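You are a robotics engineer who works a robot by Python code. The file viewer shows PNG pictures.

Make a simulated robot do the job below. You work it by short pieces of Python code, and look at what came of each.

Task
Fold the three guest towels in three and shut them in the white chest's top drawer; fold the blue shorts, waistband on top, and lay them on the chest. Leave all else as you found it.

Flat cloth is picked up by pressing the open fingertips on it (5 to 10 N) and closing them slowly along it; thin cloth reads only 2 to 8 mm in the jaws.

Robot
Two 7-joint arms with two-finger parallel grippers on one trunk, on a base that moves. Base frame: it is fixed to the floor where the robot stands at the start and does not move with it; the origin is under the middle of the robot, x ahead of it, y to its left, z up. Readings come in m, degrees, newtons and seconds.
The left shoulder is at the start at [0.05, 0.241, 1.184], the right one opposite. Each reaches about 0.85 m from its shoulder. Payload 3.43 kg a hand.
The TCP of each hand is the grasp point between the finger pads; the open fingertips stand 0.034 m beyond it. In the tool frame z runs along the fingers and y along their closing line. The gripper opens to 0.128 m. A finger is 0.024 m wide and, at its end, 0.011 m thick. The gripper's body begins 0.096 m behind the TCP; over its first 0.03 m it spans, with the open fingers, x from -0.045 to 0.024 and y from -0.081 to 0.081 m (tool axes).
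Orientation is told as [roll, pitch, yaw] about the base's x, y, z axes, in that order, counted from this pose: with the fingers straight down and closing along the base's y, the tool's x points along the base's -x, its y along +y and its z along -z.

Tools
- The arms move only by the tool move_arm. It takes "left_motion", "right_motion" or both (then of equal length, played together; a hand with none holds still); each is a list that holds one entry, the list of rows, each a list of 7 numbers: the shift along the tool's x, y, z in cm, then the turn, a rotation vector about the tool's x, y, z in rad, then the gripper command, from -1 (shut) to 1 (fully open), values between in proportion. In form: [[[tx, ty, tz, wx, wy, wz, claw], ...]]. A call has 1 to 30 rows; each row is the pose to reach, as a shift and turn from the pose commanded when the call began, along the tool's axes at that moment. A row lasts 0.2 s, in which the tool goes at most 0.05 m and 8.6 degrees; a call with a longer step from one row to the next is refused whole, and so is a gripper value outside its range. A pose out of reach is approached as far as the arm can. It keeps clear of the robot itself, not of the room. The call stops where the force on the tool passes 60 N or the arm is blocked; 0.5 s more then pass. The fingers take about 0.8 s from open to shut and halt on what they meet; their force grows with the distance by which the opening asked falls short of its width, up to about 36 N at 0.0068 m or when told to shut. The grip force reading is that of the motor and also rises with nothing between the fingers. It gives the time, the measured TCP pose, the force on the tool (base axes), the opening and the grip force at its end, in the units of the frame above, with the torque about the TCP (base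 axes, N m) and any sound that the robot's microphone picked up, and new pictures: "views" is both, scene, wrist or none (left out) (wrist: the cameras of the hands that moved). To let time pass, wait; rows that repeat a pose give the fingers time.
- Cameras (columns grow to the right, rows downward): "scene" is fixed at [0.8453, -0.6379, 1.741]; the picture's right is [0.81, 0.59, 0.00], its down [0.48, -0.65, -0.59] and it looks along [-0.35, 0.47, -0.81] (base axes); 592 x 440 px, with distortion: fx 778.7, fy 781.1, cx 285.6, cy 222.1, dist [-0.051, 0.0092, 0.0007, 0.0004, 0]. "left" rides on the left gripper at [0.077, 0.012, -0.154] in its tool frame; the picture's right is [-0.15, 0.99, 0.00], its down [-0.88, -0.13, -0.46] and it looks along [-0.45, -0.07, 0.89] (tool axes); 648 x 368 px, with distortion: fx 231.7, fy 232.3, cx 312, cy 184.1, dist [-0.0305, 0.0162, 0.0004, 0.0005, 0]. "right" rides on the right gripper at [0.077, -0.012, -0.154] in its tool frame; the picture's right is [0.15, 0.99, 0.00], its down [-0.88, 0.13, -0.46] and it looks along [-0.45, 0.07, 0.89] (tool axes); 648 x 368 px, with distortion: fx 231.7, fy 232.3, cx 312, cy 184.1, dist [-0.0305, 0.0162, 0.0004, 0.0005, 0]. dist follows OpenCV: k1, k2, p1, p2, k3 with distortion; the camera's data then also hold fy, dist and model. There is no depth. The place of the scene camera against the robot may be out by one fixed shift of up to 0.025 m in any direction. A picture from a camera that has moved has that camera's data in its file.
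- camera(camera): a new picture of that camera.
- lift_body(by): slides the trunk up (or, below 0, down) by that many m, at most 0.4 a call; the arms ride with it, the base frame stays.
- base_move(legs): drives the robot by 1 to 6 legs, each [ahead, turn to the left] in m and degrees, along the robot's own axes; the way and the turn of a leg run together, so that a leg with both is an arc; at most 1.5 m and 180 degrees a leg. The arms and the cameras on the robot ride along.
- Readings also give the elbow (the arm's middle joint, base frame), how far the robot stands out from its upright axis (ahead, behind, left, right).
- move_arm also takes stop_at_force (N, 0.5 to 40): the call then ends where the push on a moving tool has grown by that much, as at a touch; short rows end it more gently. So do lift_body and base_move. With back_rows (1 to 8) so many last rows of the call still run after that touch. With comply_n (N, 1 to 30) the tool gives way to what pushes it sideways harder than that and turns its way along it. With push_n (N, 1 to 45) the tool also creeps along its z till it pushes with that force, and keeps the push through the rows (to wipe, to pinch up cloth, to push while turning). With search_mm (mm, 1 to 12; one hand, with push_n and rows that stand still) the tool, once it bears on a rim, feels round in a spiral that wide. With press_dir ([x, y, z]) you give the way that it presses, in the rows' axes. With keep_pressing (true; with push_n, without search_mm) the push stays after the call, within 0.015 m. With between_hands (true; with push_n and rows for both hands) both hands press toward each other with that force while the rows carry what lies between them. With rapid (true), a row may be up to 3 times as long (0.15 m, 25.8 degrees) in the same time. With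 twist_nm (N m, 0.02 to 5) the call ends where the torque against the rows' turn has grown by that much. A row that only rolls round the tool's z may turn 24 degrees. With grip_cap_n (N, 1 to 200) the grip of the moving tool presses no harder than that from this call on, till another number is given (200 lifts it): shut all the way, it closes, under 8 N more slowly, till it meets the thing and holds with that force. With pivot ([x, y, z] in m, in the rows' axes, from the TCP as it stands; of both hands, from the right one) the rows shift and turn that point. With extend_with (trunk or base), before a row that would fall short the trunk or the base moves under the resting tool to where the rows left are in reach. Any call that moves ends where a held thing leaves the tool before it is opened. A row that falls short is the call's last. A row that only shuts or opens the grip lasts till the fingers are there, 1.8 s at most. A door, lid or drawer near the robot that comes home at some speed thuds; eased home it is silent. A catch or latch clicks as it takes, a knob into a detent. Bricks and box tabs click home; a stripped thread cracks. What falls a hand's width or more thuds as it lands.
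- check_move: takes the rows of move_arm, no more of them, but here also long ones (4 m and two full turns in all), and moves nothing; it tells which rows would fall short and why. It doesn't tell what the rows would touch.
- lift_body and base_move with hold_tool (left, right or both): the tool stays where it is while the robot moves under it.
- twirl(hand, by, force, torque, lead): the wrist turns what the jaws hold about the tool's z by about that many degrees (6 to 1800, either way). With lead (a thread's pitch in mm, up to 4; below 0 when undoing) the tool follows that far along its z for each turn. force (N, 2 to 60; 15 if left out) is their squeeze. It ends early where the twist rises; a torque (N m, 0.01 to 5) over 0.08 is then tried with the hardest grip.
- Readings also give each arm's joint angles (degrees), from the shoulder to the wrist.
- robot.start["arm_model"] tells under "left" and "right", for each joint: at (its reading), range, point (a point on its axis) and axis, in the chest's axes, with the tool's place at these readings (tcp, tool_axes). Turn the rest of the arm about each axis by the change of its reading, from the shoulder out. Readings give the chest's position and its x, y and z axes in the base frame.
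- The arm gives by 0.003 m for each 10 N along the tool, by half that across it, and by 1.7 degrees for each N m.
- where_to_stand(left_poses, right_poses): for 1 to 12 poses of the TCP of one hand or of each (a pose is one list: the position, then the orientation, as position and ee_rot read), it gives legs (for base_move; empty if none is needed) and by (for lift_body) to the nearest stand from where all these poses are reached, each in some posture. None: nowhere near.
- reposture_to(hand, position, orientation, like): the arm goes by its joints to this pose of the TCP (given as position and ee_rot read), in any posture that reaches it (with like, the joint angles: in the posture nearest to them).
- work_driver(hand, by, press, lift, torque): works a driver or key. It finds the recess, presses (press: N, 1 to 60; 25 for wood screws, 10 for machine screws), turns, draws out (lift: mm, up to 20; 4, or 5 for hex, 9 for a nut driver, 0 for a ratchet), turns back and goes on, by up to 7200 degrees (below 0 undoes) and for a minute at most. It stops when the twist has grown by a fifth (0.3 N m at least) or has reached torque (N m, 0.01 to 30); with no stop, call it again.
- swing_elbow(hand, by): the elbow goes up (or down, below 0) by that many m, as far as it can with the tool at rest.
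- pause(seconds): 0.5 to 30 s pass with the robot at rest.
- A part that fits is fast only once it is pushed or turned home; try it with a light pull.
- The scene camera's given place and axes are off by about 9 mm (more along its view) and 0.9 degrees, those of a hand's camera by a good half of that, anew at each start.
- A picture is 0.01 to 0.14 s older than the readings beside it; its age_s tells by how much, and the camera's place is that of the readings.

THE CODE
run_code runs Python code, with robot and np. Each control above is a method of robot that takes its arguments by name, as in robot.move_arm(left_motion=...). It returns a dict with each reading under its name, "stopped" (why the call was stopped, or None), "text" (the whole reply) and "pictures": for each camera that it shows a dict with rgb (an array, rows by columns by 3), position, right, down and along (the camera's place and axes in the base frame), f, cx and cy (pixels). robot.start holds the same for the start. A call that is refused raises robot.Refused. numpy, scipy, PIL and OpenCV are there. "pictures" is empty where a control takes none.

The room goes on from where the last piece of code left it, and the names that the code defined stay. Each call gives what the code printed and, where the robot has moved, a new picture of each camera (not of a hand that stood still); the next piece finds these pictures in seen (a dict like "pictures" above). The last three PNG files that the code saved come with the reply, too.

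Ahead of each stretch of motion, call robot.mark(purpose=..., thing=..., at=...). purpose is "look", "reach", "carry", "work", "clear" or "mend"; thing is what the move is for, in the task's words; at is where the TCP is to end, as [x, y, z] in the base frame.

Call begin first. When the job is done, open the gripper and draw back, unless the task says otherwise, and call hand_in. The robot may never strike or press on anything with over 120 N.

Request:
begin()

```text
The code runs in /workdir/runs/start0.
time: 0.0
left_position: [0.3007, 0.0534, 0.9124]
left_ee_rot: [0.0, -0.1, 0.1]
left_ft_force: [0.0, 0.0, 0.0]
left_ft_torque: [0.0, 0.0, 0.0]
left_grip_width: 0.1279
left_grasp_force: 0.0
left_joint angles: [122.2, 11.3, -126.4, 125.5, -76.3, 49.9, -81.2]
left_elbow: [0.316, 0.286, 1.338]
right_position: [0.3882, -0.3268, 0.9859]
right_ee_rot: [0.2, 0.0, -0.1]
right_ft_force: [0.0, 0.0, 0.0]
right_ft_torque: [0.0, 0.0, 0.0]
right_grip_width: 0.1279
right_grasp_force: 0.1
right_joint angles: [-32.1, 123.8, 25.6, 117.4, -68.5, 68.0, -140.0]
right_elbow: [0.1609, -0.494, 1.327]
trunk travel left (down, up): [-0.355, 0.046]
robot x, y, heading: [0.0035, 0.0005, 0.2]
stands out: [0.44, 0.28, 0.36, 0.57]
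chest position: [0.0, -0.0, 1.1842]
chest axes: [[1.0, 0.0, 0.0], [0.0, 1.0, 0.0], [0.0, 0.0, 1.0]]
at 0 s; pictures: scene, right, left
```

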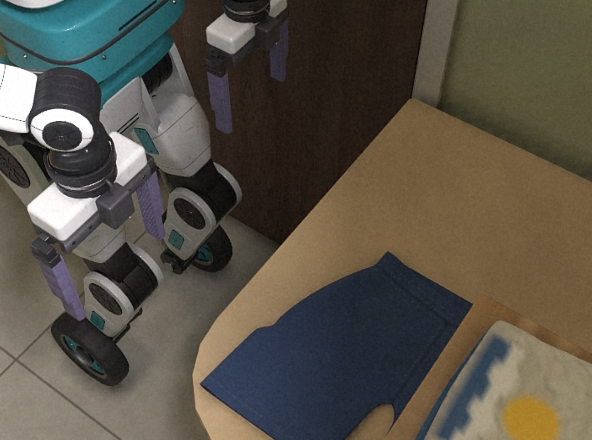

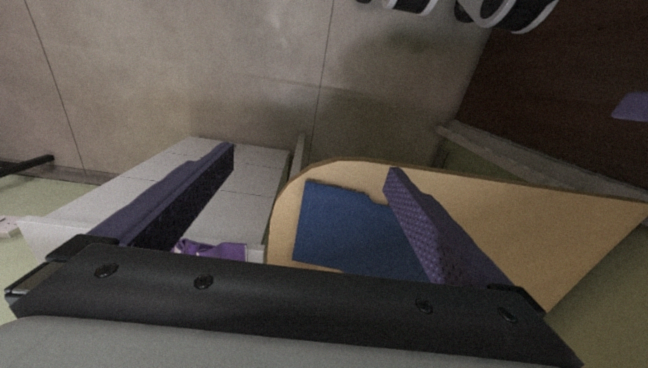

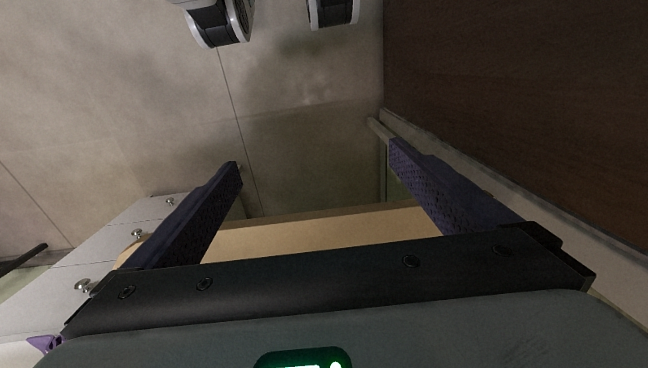

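```python
import json, os
from PIL import Image
print(os.getcwd(), os.listdir('.'))
for k,v in robot.start.items():
    if k not in ('pictures','text'): print(k, v)
for k,v in robot.start['pictures'].items():
    print(k, {a:b for a,b in v.items() if a!='rgb'})
    Image.fromarray(v['rgb']).resize((v['rgb'].shape[1]*2,v['rgb'].shape[0]*2),Image.LANCZOS).save(f'{k}.png')
print([m for m in dir(robot) if not m.startswith('_')])
```

```text
/workdir/runs/start0 ['now.json', '.link', '.new', '.mark', '.shown', 'printed.txt', 'pics']
stopped None
time 0.0
left_position [0.3007, 0.0534, 0.9124]
left_ee_rot [0.0, -0.1, 0.1]
left_ft_force [0.0, 0.0, 0.0]
left_ft_torque [0.0, 0.0, 0.0]
left_grip_width 0.1279
left_grasp_force 0.0
left_joint angles [122.2, 11.3, -126.4, 125.5, -76.3, 49.9, -81.2]
left_elbow [0.316, 0.286, 1.338]
right_position [0.3882, -0.3268, 0.9859]
right_ee_rot [0.2, 0.0, -0.1]
right_ft_force [0.0, 0.0, 0.0]
right_ft_torque [0.0, 0.0, 0.0]
right_grip_width 0.1279
right_grasp_force 0.1
right_joint angles [-32.1, 123.8, 25.6, 117.4, -68.5, 68.0, -140.0]
right_elbow [0.1609, -0.494, 1.327]
trunk travel left (down, up) [-0.355, 0.046]
robot x, y, heading [0.0035, 0.0005, 0.2]
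stands out [0.44, 0.28, 0.36, 0.57]
chest position [0.0, -0.0, 1.1842]
chest axes [[1.0, 0.0, 0.0], [0.0, 1.0, 0.0], [0.0, 0.0, 1.0]]
arm_model {'left': {'at': [122.21, 11.34, -126.42, 125.5, -76.29, 49.93, -81.2], 'range': [[-66.0, 170.0], [-23.0, 147.0], [-147.0, 147.0], [2.0, 144.0], [-164.0, 164.0], [-115.0, 115.0], [-172.0, 172.0]], 'point': [[0.05, 0.1767, 0.0], [0.05, 0.2411, 0.0], [0.1272, 0.2594, 0.0486], [0.3162, 0.2863, 0.1536], [0.3239, 0.2077, 0.0955], [0.3004, 0.0534, -0.0358], [0.3005, 0.0534, -0.0908]], 'axis': [[0.0, -1.0, 0.0], [-0.533, 0.0, 0.8461], [-0.8296, -0.1967, -0.5226], [0.3301, 0.5821, -0.7431], [0.1151, 0.7565, 0.6437], [0.9885, -0.1515, 0.0014], [-0.0014, 0.0002, 1.0]], 'slides': [False, False, False, False, False, False, False], 'tcp': [0.3007, 0.0534, -0.2718], 'tool_axes': [[-1.0, -0.0014, -0.0014], [-0.0014, 1.0, -0.0002], [0.0014, -0.0002, -1.0]]}, 'right': {'at': [-32.11, 123.82, 25.63, 117.41, -68.49, 68.04, -140.04], 'range': [[-66.0, 170.0], [-23.0, 147.0], [-147.0, 147.0], [2.0, 144.0], [-164.0, 164.0], [-115.0, 115.0], [-172.0, 172.0]], 'point': [[0.05, -0.1768, 0.0], [0.05, -0.2412, 0.0], [0.0775, -0.3184, 0.0438], [0.1608, -0.4939, 0.1427], [0.2431, -0.4492, 0.1137], [0.3882, -0.3276, 0.0377], [0.3882, -0.3274, -0.0173]], 'axis': [[0.0, -1.0, 0.0], [-0.847, 0.0, 0.5316], [0.2959, -0.8308, 0.4715], [0.0319, 0.5019, 0.8644], [0.7113, 0.5962, -0.3724], [-0.6416, 0.767, 0.0025], [-0.0003, 0.003, -1.0]], 'slides': [False, False, False, False, False, False, False], 'tcp': [0.3882, -0.3268, -0.1983], 'tool_axes': [[-1.0, 0.0009, 0.0004], [0.0009, 1.0, 0.003], [-0.0003, 0.003, -1.0]]}}
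scene {'position': array([ 0.8453, -0.6379,  1.741 ]), 'right': array([0.8076, 0.5897, 0.    ]), 'down': array([ 0.4773, -0.6536, -0.5873]), 'along': array([-0.3464,  0.4744, -0.8093]), 'f': 778.7, 'cx': 285.6, 'cy': 222.1, 'fy': 781.1, 'dist': array([-0.051 ,  0.0092,  0.0007,  0.0004,  0.    ]), 'model': 'radial', 'age_s': 0.104}
right {'position': array([ 0.3105, -0.3395,  1.1402]), 'right': array([-0.1441,  0.9896,  0.0026]), 'down': array([0.8812, 0.1271, 0.4554]), 'along': array([ 0.4504,  0.0679, -0.8903]), 'f': 231.7, 'cx': 312.0, 'cy': 184.1, 'fy': 232.3, 'dist': array([-0.0305,  0.0162,  0.0004,  0.0005,  0.    ]), 'model': 'radial', 'age_s': 0.045}
left {'position': array([0.2222, 0.065 , 1.0659]), 'right': array([ 1.462e-01,  9.892e-01, -5.000e-04]), 'down': array([ 0.8801, -0.1298,  0.4568]), 'along': array([ 0.4518, -0.0672, -0.8896]), 'f': 231.7, 'cx': 312.0, 'cy': 184.1, 'fy': 232.3, 'dist': array([-0.0305,  0.0162,  0.0004,  0.0005,  0.    ]), 'model': 'radial', 'age_s': 0.051}
['Refused', 'start']
at 0 s; pictures: scene.png, right.png, left.png
```

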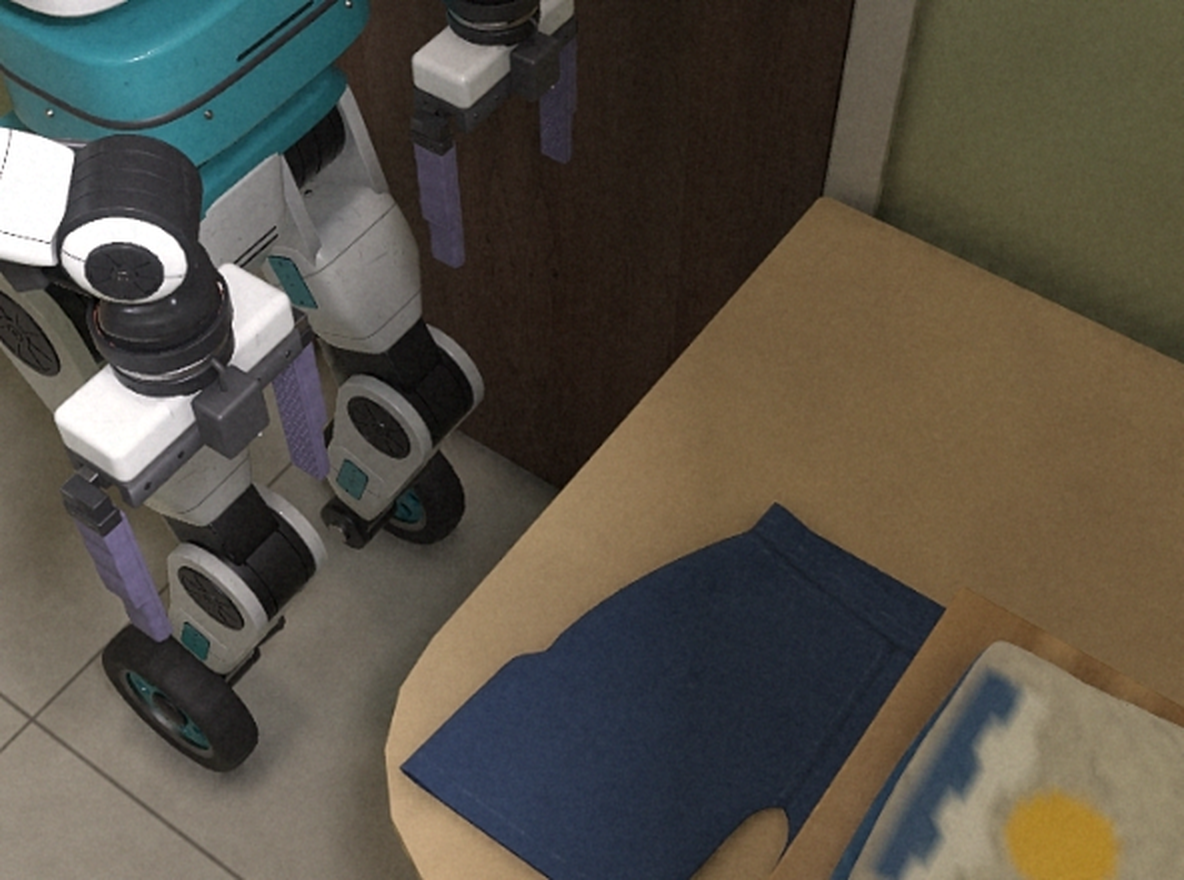

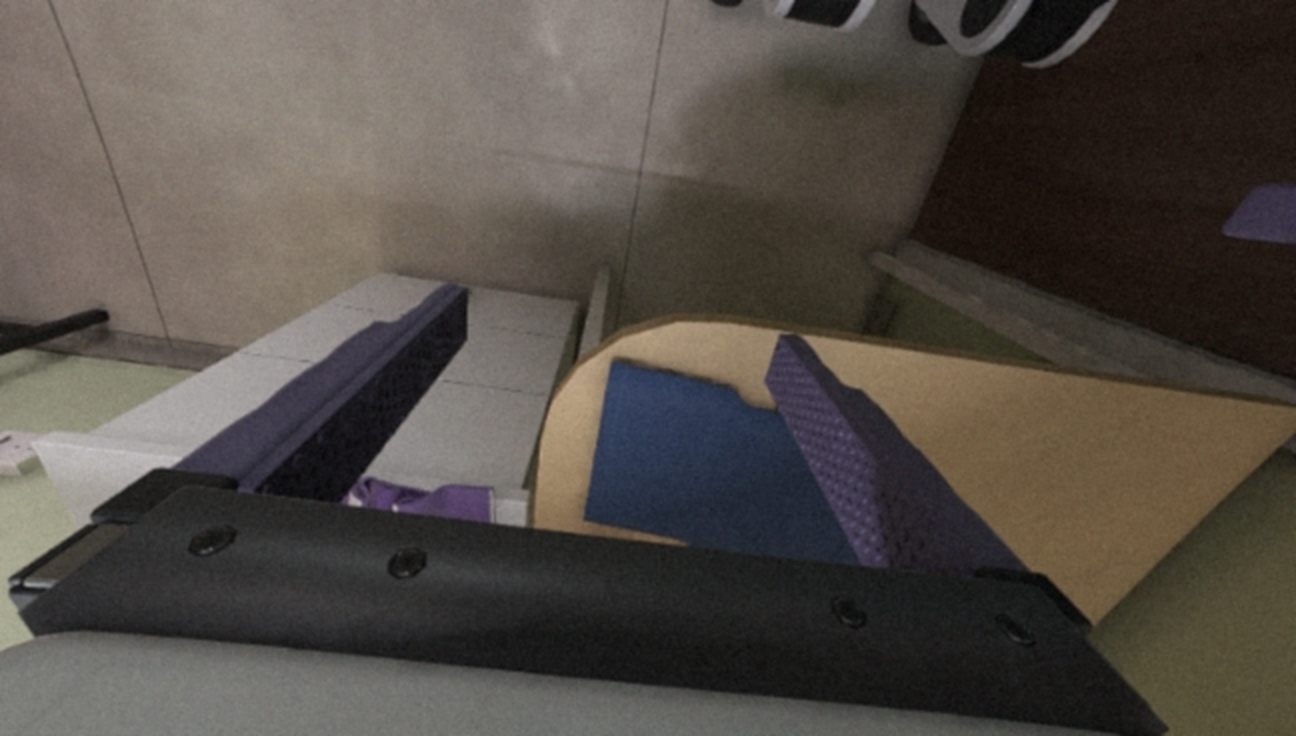

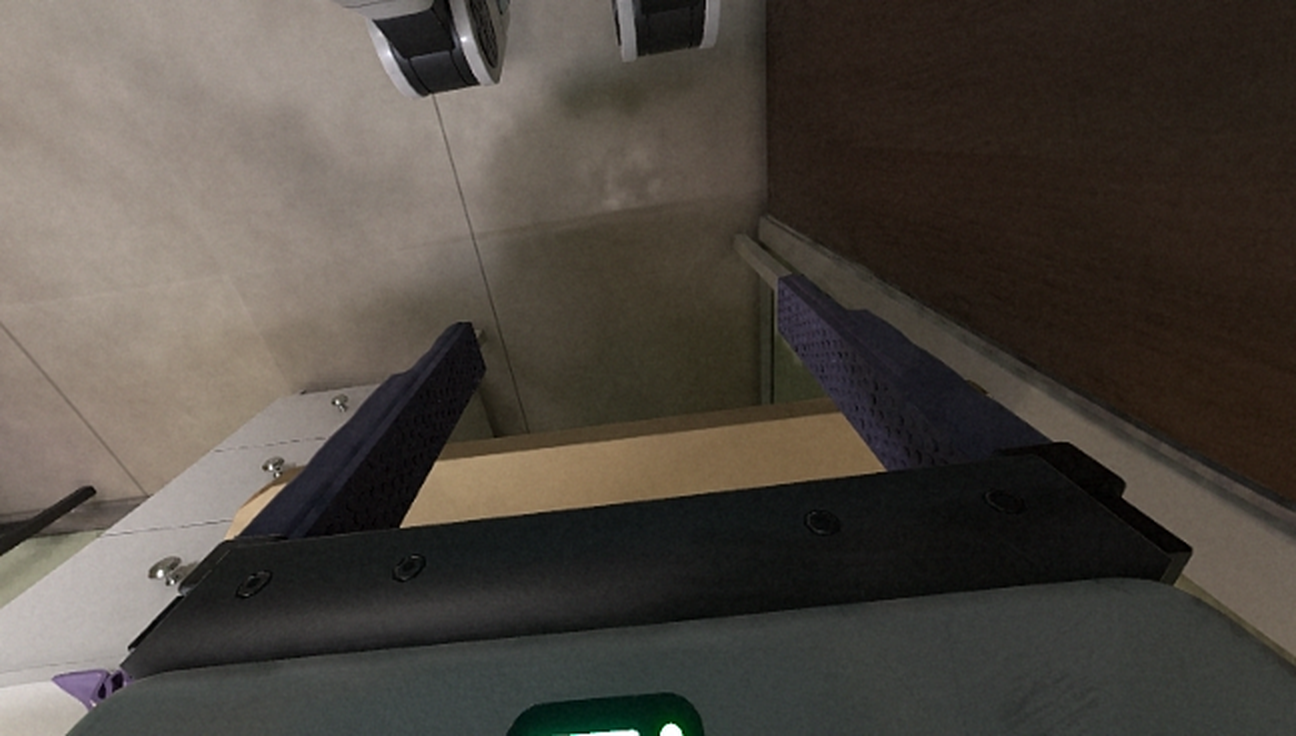

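```python
lib = r'''
import numpy as np, cv2
from PIL import Image, ImageDraw
from scipy.spatial.transform import Rotation as Rot, Slerp
np.set_printoptions(precision=4,suppress=True,linewidth=160)
def Kof(c): return np.array([[c['f'],0,c['cx']],[0,c.get('fy',c['f']),c['cy']],[0,0,1.]])
def Rof(c): return np.array([c['right'],c['down'],c['along']],float)
def ray(c,px):
    p=cv2.undistortPoints(np.array([[px]],float),Kof(c),np.array(c['dist'],float))[0,0]
    d=Rof(c).T@np.array([p[0],p[1],1.]); return np.array(c['position'],float),d/np.linalg.norm(d)
def onz(c,px,z):
    o,d=ray(c,px); return o+d*(z-o[2])/d[2]
def onplane(c,px,ax,v):
    o,d=ray(c,px); return o+d*(v-o[ax])/d[ax]
def proj(c,P):
    P=np.atleast_2d(np.array(P,float)); Q=(P-np.array(c['position']))@Rof(c).T
    x=Q[:,0]/Q[:,2]; y=Q[:,1]/Q[:,2]; k1,k2,p1,p2,k3=c['dist']; r=x*x+y*y
    s=1+k1*r+k2*r*r+k3*r**3
    xd=x*s+2*p1*x*y+p2*(r+2*x*x); yd=y*s+p1*(r+2*y*y)+2*p2*x*y
    out=np.stack([c['f']*xd+c['cx'],c.get('fy',c['f'])*yd+c['cy']],1)
    out[Q[:,2]<=0.01]=-9999
    return out
def tri(*obs):
    A=np.zeros((3,3)); b=np.zeros(3); rs=[ray(c,p) for c,p in obs]
    for o,d in rs:
        M=np.eye(3)-np.outer(d,d); A+=M; b+=M@o
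    P=np.linalg.solve(A,b)
    return P,[round(float(np.linalg.norm(np.cross(P-o,d))),4) for o,d in rs]
def show(c,name,s=2,box=None,grid=0,gain=1.0,pts=None):
    im=c['rgb'] if isinstance(c,dict) else c
    if gain!=1.0: im=(255*(im/255.)**(1/gain)).astype(np.uint8)
    x0,y0,x1,y1=box if box else (0,0,im.shape[1],im.shape[0])
    I=Image.fromarray(im[y0:y1,x0:x1]).resize(((x1-x0)*s,(y1-y0)*s),Image.BICUBIC)
    d=ImageDraw.Draw(I)
    if grid:
        for x in range((x0//grid+1)*grid,x1,grid):
            X=(x-x0+.5)*s; d.line([X,0,X,8],fill=(255,255,0)); d.text((X+2,8),str(x),fill=(255,255,0))
            for y in range((y0//grid+1)*grid,y1,grid):
                Y=(y-y0+.5)*s; d.line([X-2,Y,X+2,Y],fill=(255,255,0)); d.line([X,Y-2,X,Y+2],fill=(255,255,0))
        for y in range((y0//grid+1)*grid,y1,grid):
            Y=(y-y0+.5)*s; d.line([0,Y,8,Y],fill=(255,255,0)); d.text((10,Y-5),str(y),fill=(255,255,0))
    if pts is not None:
        for i,(u,v) in enumerate(proj(c,pts)):
            X=(u-x0+.5)*s;Y=(v-y0+.5)*s; d.ellipse([X-3,Y-3,X+3,Y+3],outline=(255,0,0)); d.text((X+4,Y),str(i),fill=(255,0,0))
    I.save(name)
def ortho(c,z,xr,yr,name=None,res=0.001,grid=0.05,gain=1.0,pts=None):
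    # top view: up = +x, left = +y
    xs=np.arange(xr[1],xr[0],-res); ys=np.arange(yr[1],yr[0],-res)
    X,Y=np.meshgrid(xs,ys,indexing='ij'); P=np.stack([X.ravel(),Y.ravel(),np.full(X.size,z)],1)
    uv=proj(c,P).astype(np.float32).reshape(len(xs),len(ys),2)
    im=cv2.remap(c['rgb'],uv[...,0],uv[...,1],cv2.INTER_CUBIC)
    if gain!=1.0: im=(255*(im/255.)**(1/gain)).astype(np.uint8)
    if name:
        I=Image.fromarray(im); d=ImageDraw.Draw(I)
        gx=np.arange(np.ceil(xr[0]/grid),xr[1]/grid)*grid; gy=np.arange(np.ceil(yr[0]/grid),yr[1]/grid)*grid
        for x in gx:
            V=(xr[1]-x)/res; d.text((2,V-5),'%.2f'%x,fill=(255,255,0))
            for y in gy:
                U=(yr[1]-y)/res; d.line([U-3,V,U+3,V],fill=(255,255,0)); d.line([U,V-3,U,V+3],fill=(255,255,0))
        for y in gy: d.text(((yr[1]-y)/res-12,2),'%.2f'%y,fill=(255,255,0))
        if pts is not None:
            for i,p in enumerate(pts):
                U=(yr[1]-p[1])/res;V=(xr[1]-p[0])/res; d.ellipse([U-3,V-3,U+3,V+3],outline=(255,0,0)); d.text((U+4,V),str(i),fill=(255,0,0))
        I.save(name)
    return im
R0=np.diag([-1.,1,-1])
def RE(e): return Rot.from_euler('xyz',e,degrees=True).as_matrix()@R0
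def ER(R): return Rot.from_matrix(R@R0.T).as_euler('xyz',degrees=True)
'''
open('lib.py','w').write(lib); exec(lib)
S0=robot.start['pictures']
s,r,l=S0['scene'],S0['right'],S0['left']
print('shorts corner',tri((s,(201,384)),(r,(306,180))))
print('table corner',tri((s,(412,98)),(r,(650,203))))
print('purple',tri((l,(27,338)),(r,(182,238))))
for px in [(193,136),(291,151)]: print('chest floor',onz(r,px,0))
print(onz(l,(150,196),0))
print('wall', onz(l,(383,108),0), onz(l,(383,0),0), onz(r,(455,118),0), onz(r,(83,170),0),onz(l,(72,248),0))
for z in (0.72,0.75,0.78):
  print(z,[onz(s,p,z) for p in [(412,98),(591,181),(216,319),(193,375),(388,251),(201,384),(472,304)]])
show(s,'a.png',4,(350,250,592,440),grid=20,gain=1.3)
```

```text
shorts corner (array([ 0.4934, -0.3347,  0.7557]), [0.013, 0.013])
table corner (array([0.4458, 0.2799, 0.7805]), [0.011, 0.011])
purple (array([ 0.6021, -0.5296,  0.8159]), [0.01, 0.01])
chest floor [ 0.7044 -0.8843  0.    ]
chest floor [ 0.7136 -0.3873  0.    ]
[ 0.707  -0.8882  0.    ]
wall [0.4342 0.3522 0.    ] [0.0437 0.3569 0.    ] [0.4302 0.3854 0.    ] [ 0.9794 -1.4953  0.    ] [ 0.9823 -1.5348  0.    ]
0.72 [array([0.4301, 0.3243, 0.72  ]), array([0.7762, 0.3359, 0.72  ]), array([ 0.4294, -0.2439,  0.72  ]), array([ 0.4598, -0.3333,  0.72  ]), array([0.572 , 0.0106, 0.72  ]), array([ 0.4778, -0.3371,  0.72  ]), array([0.7254, 0.0036, 0.72  ])]
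0.75 [array([0.4423, 0.2961, 0.75  ]), array([0.7783, 0.3073, 0.75  ]), array([ 0.4416, -0.2555,  0.75  ]), array([ 0.4712, -0.3422,  0.75  ]), array([ 0.58  , -0.0085,  0.75  ]), array([ 0.4886, -0.346 ,  0.75  ]), array([ 0.7289, -0.0153,  0.75  ])]
0.78 [array([0.4545, 0.2678, 0.78  ]), array([0.7803, 0.2787, 0.78  ]), array([ 0.4538, -0.267 ,  0.78  ]), array([ 0.4825, -0.3512,  0.78  ]), array([ 0.5881, -0.0275,  0.78  ]), array([ 0.4994, -0.3548,  0.78  ]), array([ 0.7324, -0.0341,  0.78  ])]
at 0 s; pictures: a.png
```

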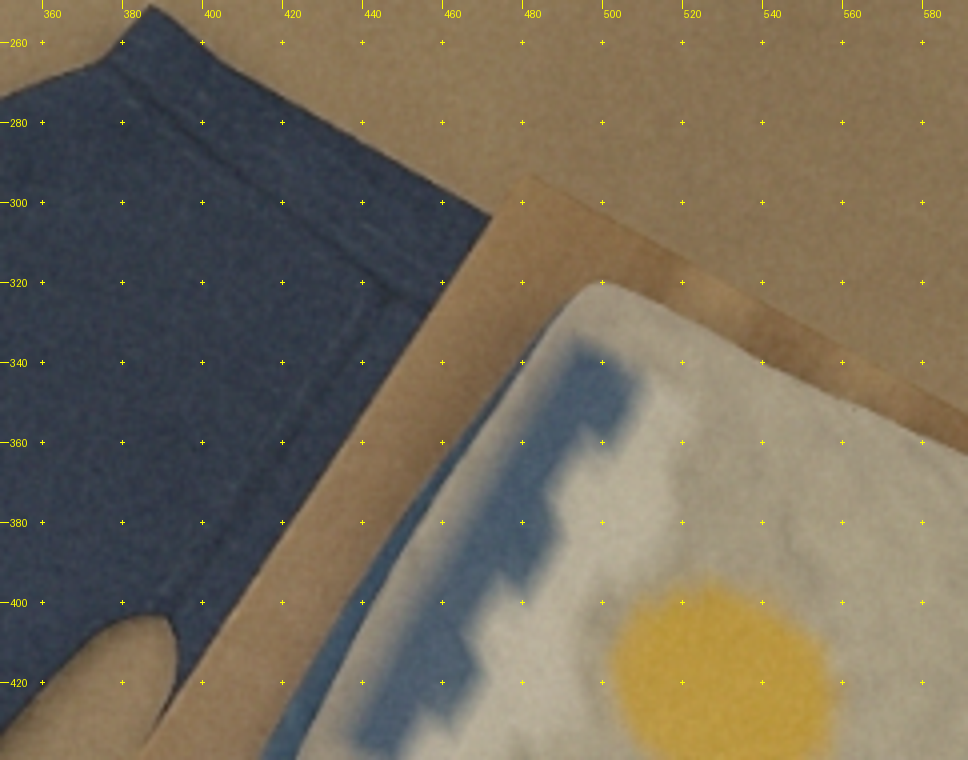

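```python
lib2 = r'''
import pickle
ST={'last':robot.start,'n':0}
GR={'left':1.0,'right':1.0}
PICS=[]
def pose(h,res=None):
    res=res or ST['last']
    return np.array(res[h+'_position'],float),RE(res[h+'_ee_rot'])
def note(res,quiet=False,hands=('left','right')):
    if 'left_position' in res or 'right_position' in res:
        m=dict(ST['last']); m.update(res); ST['last']=m
    if res.get('pictures'): PICS.append(res['pictures'])
    if not quiet:
        print('t',res.get('time'),'stopped:',res.get('stopped'))
        for h in hands:
            if h+'_position' in res: print(' ',h,res[h+'_position'],res[h+'_ee_rot'],'F',res[h+'_ft_force'],'w',res[h+'_grip_width'],'gf',res[h+'_grasp_force'],'el',res.get(h+'_elbow'))
        known=('left_','right_','time','trunk','robot x','stands out','chest','at ')
        for ln in res.get('text','').splitlines():
            if not ln.startswith(known) and ln.strip(): print('  >',ln)
    return res
def torows(h,path,start=None):
    p0,Ra=start if start is not None else pose(h)
    return [[*(100*Ra.T@(np.array(p)-p0)),*Rot.from_matrix(Ra.T@R).as_rotvec(),float(g)] for p,R,g in path]
def asR(e): 
    e=np.array(e,float); return e if e.shape==(3,3) else RE(e)
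def seg(a,b,n,ease=False):
    (p0,Ra,g0),(p1,Rb,g1)=a,b
    p0=np.array(p0,float);p1=np.array(p1,float);Ra=asR(Ra);Rb=asR(Rb)
    w=Rot.from_matrix(Ra.T@Rb).as_rotvec(); out=[]
    for i in range(1,n+1):
        t=i/n
        if ease: t=0.5*t+0.5*(3*t*t-2*t**3)
        out.append((p0+(p1-p0)*t,Ra@Rot.from_rotvec(w*t).as_matrix(),g0+(g1-g0)*t))
    return out
def need(a,b,v=0.04,w=7.0):
    d=np.linalg.norm(np.array(a[0],float)-np.array(b[0],float)); an=np.degrees(np.linalg.norm(Rot.from_matrix(asR(a[1]).T@asR(b[1])).as_rotvec()))
    return max(1,int(np.ceil(max(d/v,an/w)-1e-6)))
def cur(h): return (*pose(h),GR[h])
def plan(wl=None,wr=None,v=0.04,w=7.0):
    # waypoints (p,rot,grip[,n]); both hands: same number of waypoints
    W={h:x for h,x in (('left',wl),('right',wr)) if x}
    out={h:[] for h in W}; a={h:cur(h) for h in W}
    for i in range(len(next(iter(W.values())))):
        n=max(max(need(a[h],W[h][i][:3],v,w),W[h][i][3] if len(W[h][i])>3 else 1) for h in W)
        for h in W:
            out[h]+=seg(a[h],W[h][i][:3],n); a[h]=W[h][i][:3]
    return out
def run(paths,check=False,quiet=False,**kw):
    n=len(next(iter(paths.values())))
    if check:
        for k in range(0,n,30):
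            r=robot.check_move(**{h+'_motion':[torows(h,p[k:k+30])] for h,p in paths.items()}); print(r['text'])
        return r
    k=0
    while k<n:
        m=min(30,n-k) if n-k<=30 or n-k>=40 else (n-k)//2
        kk=dict(kw)
        if k+m<n: kk.pop('views',None)
        r=robot.move_arm(**{h+'_motion':[torows(h,p[k:k+m])] for h,p in paths.items()},**kk)
        for h,p in paths.items(): GR[h]=p[k+m-1][2]
        k+=m
        note(r,quiet or (k<n and not r['stopped']),tuple(paths))
        if r['stopped']: break
    return r
def go(wl=None,wr=None,v=0.04,w=7.0,**kw): return run(plan(wl,wr,v,w),**kw)
def mark(purpose,thing,at): robot.mark(purpose=purpose,thing=thing,at=[round(float(x),4) for x in at])
def cam(n): 
    c=robot.camera(camera=n)['pictures'][n]; return c
'''
open('lib2.py','w').write(lib2); exec(lib2)
for z in (1.0,1.1,1.2,1.3,1.4,1.5): print(z,onz(s,(482,293),z),onz(s,(385,438),z),onz(s,(591,354),z))
wl=[((0.42,0.03,1.10),(0,-28,0),1)]; wr=[((0.43,-0.45,1.12),(0,-28,0),1)]
go(wl,wr,check=True)
mark('look','the towels, the shorts and the chest',wr[0][0])
r=go(wl,wr,views='both'); print(r['text'])
A=r['pictures']
for k in ('left','right'): show(np.ascontiguousarray(A[k]['rgb'][::-1,::-1]),k+'.png',2,gain=1.3)
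```

```text
1.0 [ 0.7606 -0.1534  1.    ] [ 0.7611 -0.357   1.    ] [ 0.8895 -0.1519  1.    ]
1.1 [ 0.772  -0.2188  1.1   ] [ 0.7725 -0.3949  1.1   ] [ 0.8835 -0.2175  1.1   ]
1.2 [ 0.7835 -0.2842  1.2   ] [ 0.7838 -0.4328  1.2   ] [ 0.8776 -0.2831  1.2   ]
1.3 [ 0.7949 -0.3495  1.3   ] [ 0.7952 -0.4707  1.3   ] [ 0.8716 -0.3486  1.3   ]
1.4 [ 0.8063 -0.4149  1.4   ] [ 0.8066 -0.5086  1.4   ] [ 0.8656 -0.4142  1.4   ]
1.5 [ 0.8178 -0.4803  1.5   ] [ 0.8179 -0.5465  1.5   ] [ 0.8597 -0.4798  1.5   ]
every row is in reach
t 1.5 stopped: stopped in row 5 (left hand): the arm was blocked; the commanded pose is now the measured one
  left [0.3689, 0.039, 1.0197] [0.1, -16.0, 0.0] F [-0.9, -0.5, -1.2] w 0.1279 gf 0.0 el [0.27, 0.298, 1.396]
  right [0.4118, -0.3975, 1.0639] [0.0, -15.9, 0.2] F [-1.4, 1.4, 1.7] w 0.1279 gf 0.1 el [0.081, -0.536, 1.277]
  > left joints allow a turn about the tool's z of: [90.0, -310.0]
  > right joints allow a turn about the tool's z of: [340.0, -20.0]
  > the left forearm leant on something, up to 16 N
  > stops so far: 1
  > stopped in row 5 (left hand): the arm was blocked; the commanded pose is now the measured one
time: 1.5
left_position: [0.3689, 0.039, 1.0197]
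left_ee_rot: [0.1, -16.0, 0.0]
left_ft_force: [-0.9, -0.5, -1.2]
left_ft_torque: [0.07, -0.17, 0.01]
left_grip_width: 0.1279
left_grasp_force: 0.0
left_joint angles: [135.8, 13.7, -119.1, 122.1, -73.6, 58.3, -83.8]
left_elbow: [0.27, 0.298, 1.396]
right_position: [0.4118, -0.3975, 1.0639]
right_ee_rot: [0.0, -15.9, 0.2]
right_ft_force: [-1.4, 1.4, 1.7]
right_ft_torque: [-0.16, -0.07, -0.05]
right_grip_width: 0.1279
right_grasp_force: 0.1
right_joint angles: [-7.2, 106.9, 18.1, 117.1, -78.6, 77.9, -148.3]
right_elbow: [0.081, -0.536, 1.277]
left joints allow a turn about the tool's z of: [90.0, -310.0]
right joints allow a turn about the tool's z of: [340.0, -20.0]
the left forearm leant on something, up to 16 N
trunk travel left (down, up): [-0.355, 0.046]
robot x, y, heading: [0.0035, 0.0005, 0.2]
stands out: [0.43, 0.28, 0.36, 0.61]
chest position: [-0.0001, -0.0003, 1.1839]
chest axes: [[1.0, 0.0, 0.0001], [0.0, 1.0, 0.0003], [-0.0001, -0.0003, 1.0]]
stops so far: 1
stopped in row 5 (left hand): the arm was blocked; the commanded pose is now the measured one
at 1 s; pictures: scene, right, left, left.png, right.png
```

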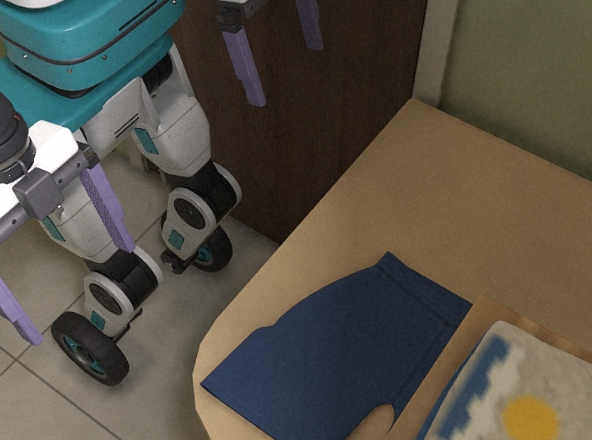

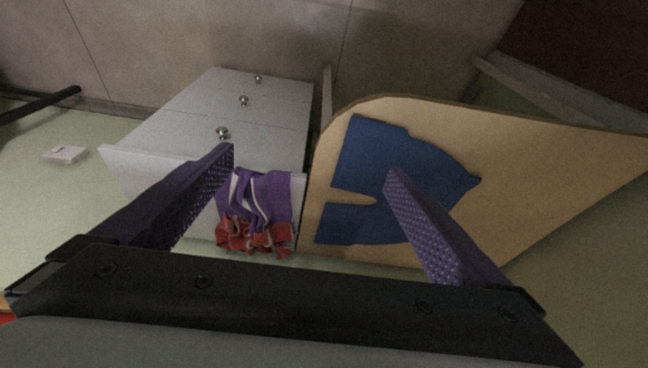

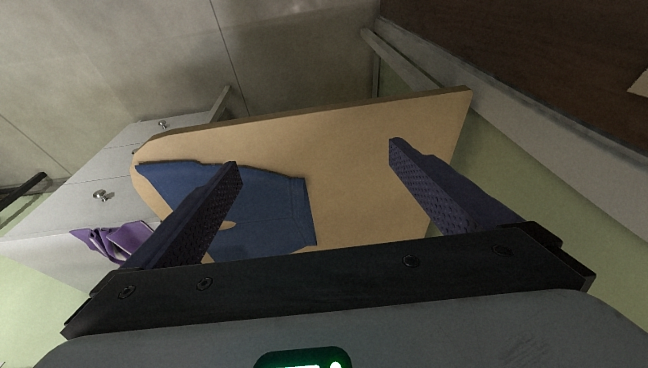

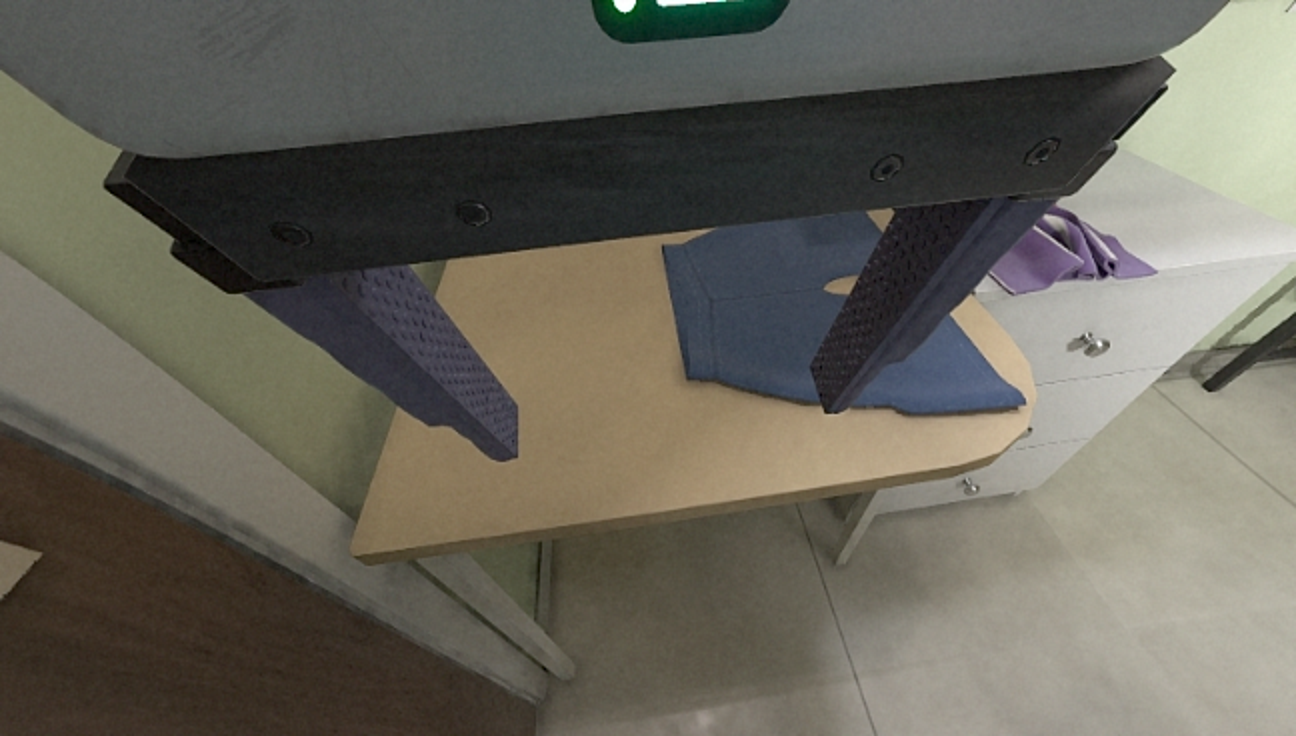

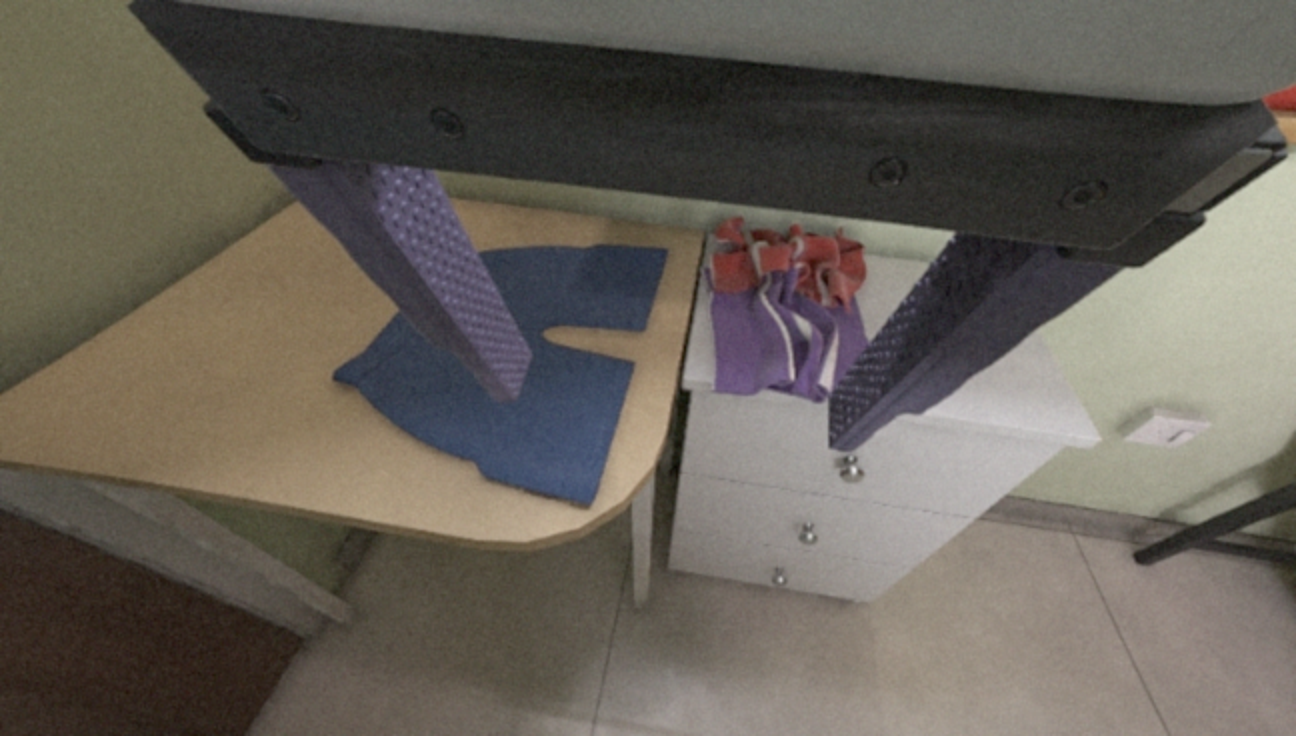

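```python
show(A['right'],'a.png',7,(190,140,330,270),grid=10,gain=1.3)
show(A['left'],'b.png',6,(0,150,180,300),grid=10,gain=1.2)
ortho(A['right'],0.75,(0.35,1.15),(-1.0,0.4),'c.png',res=0.001,grid=0.1,gain=1.3);
```

```text
at 1 s; pictures: a.png, b.png, c.png
```

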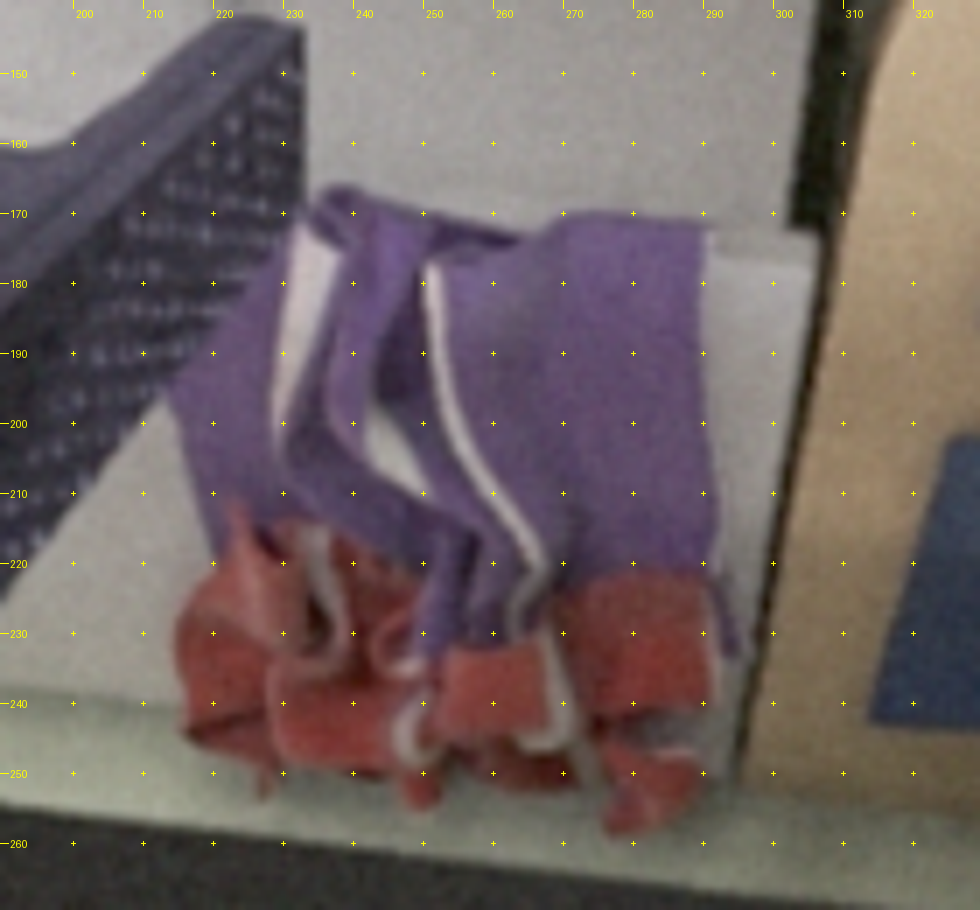

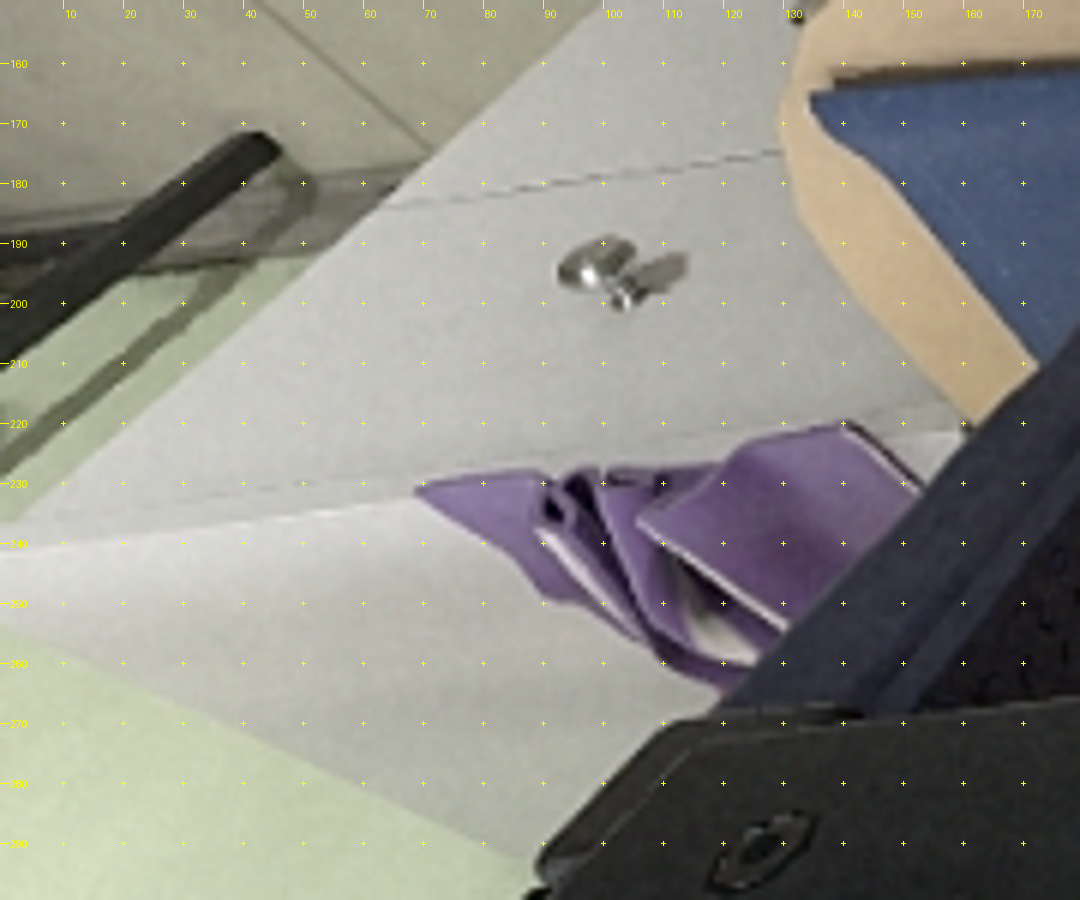

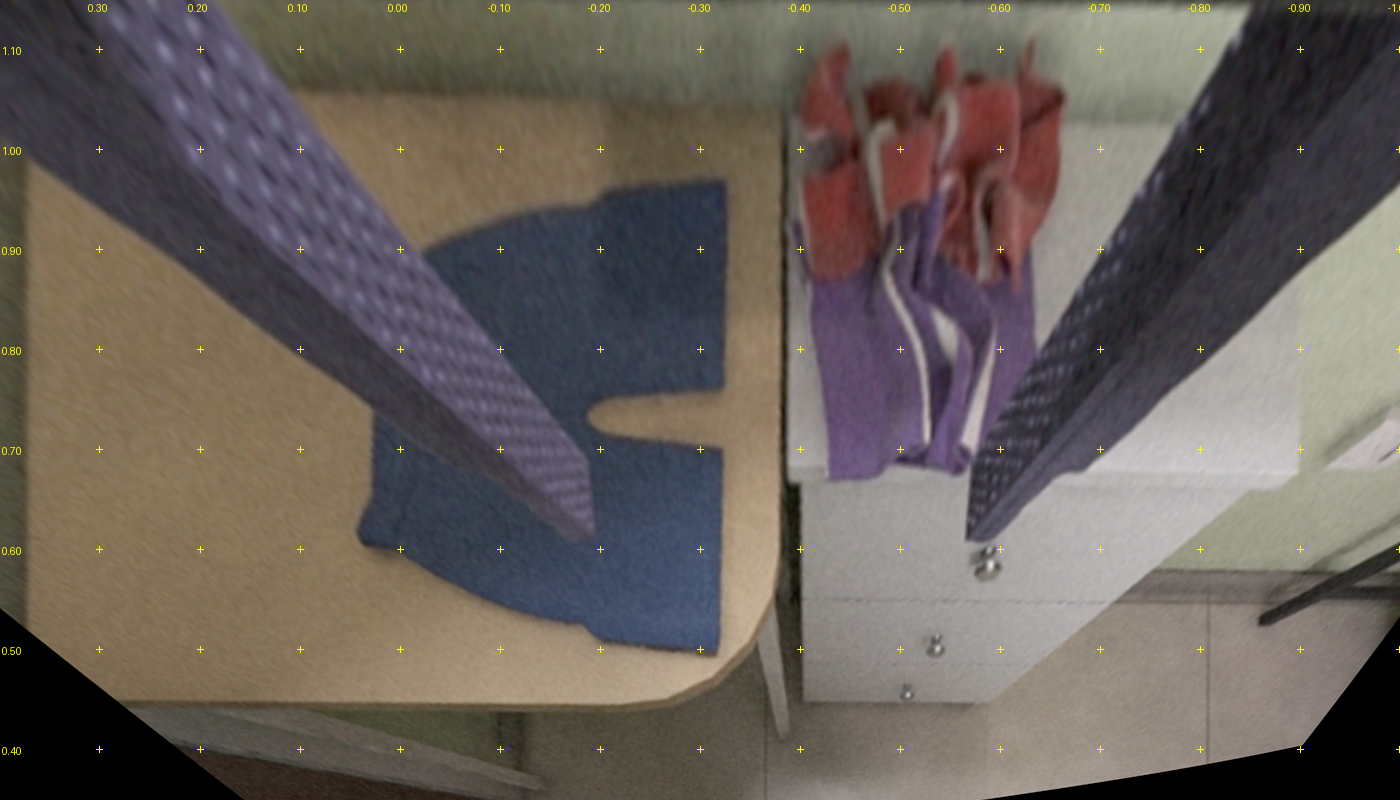

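```python
s2=A['scene']; ar,al=A['right'],A['left']
show(s2,'a.png',3,(0,0,300,400),grid=20,gain=1.4)
show(ar,'b.png',4,(0,40,350,270),grid=20,gain=1.3)
print('shorts corner',tri((ar,(353,115)),(al,(135,165)),(s,(201,384))))
print('waist corner',tri((ar,(481,179)),(al,(303,178)),(s,(388,251))))
print('knob1',tri((ar,(222,131)),(al,(97,194))))
print('knob3',tri((ar,(258,78)),(al,(162,123))))
print('chest left front corner',onplane(ar,(305,176),0,0.69))
```

```text
shorts corner (array([ 0.4909, -0.3335,  0.7609]), [0.016, 0.0017, 0.015])
waist corner (array([ 0.583 , -0.0039,  0.7718]), [0.0153, 0.0056, 0.0156])
knob1 (array([ 0.6435, -0.6272,  0.6474]), [0.0037, 0.0037])
knob3 (array([ 0.6458, -0.6226,  0.2161]), [0.0046, 0.0046])
chest left front corner [ 0.69   -0.39    0.7361]
at 1 s; pictures: a.png, b.png
```

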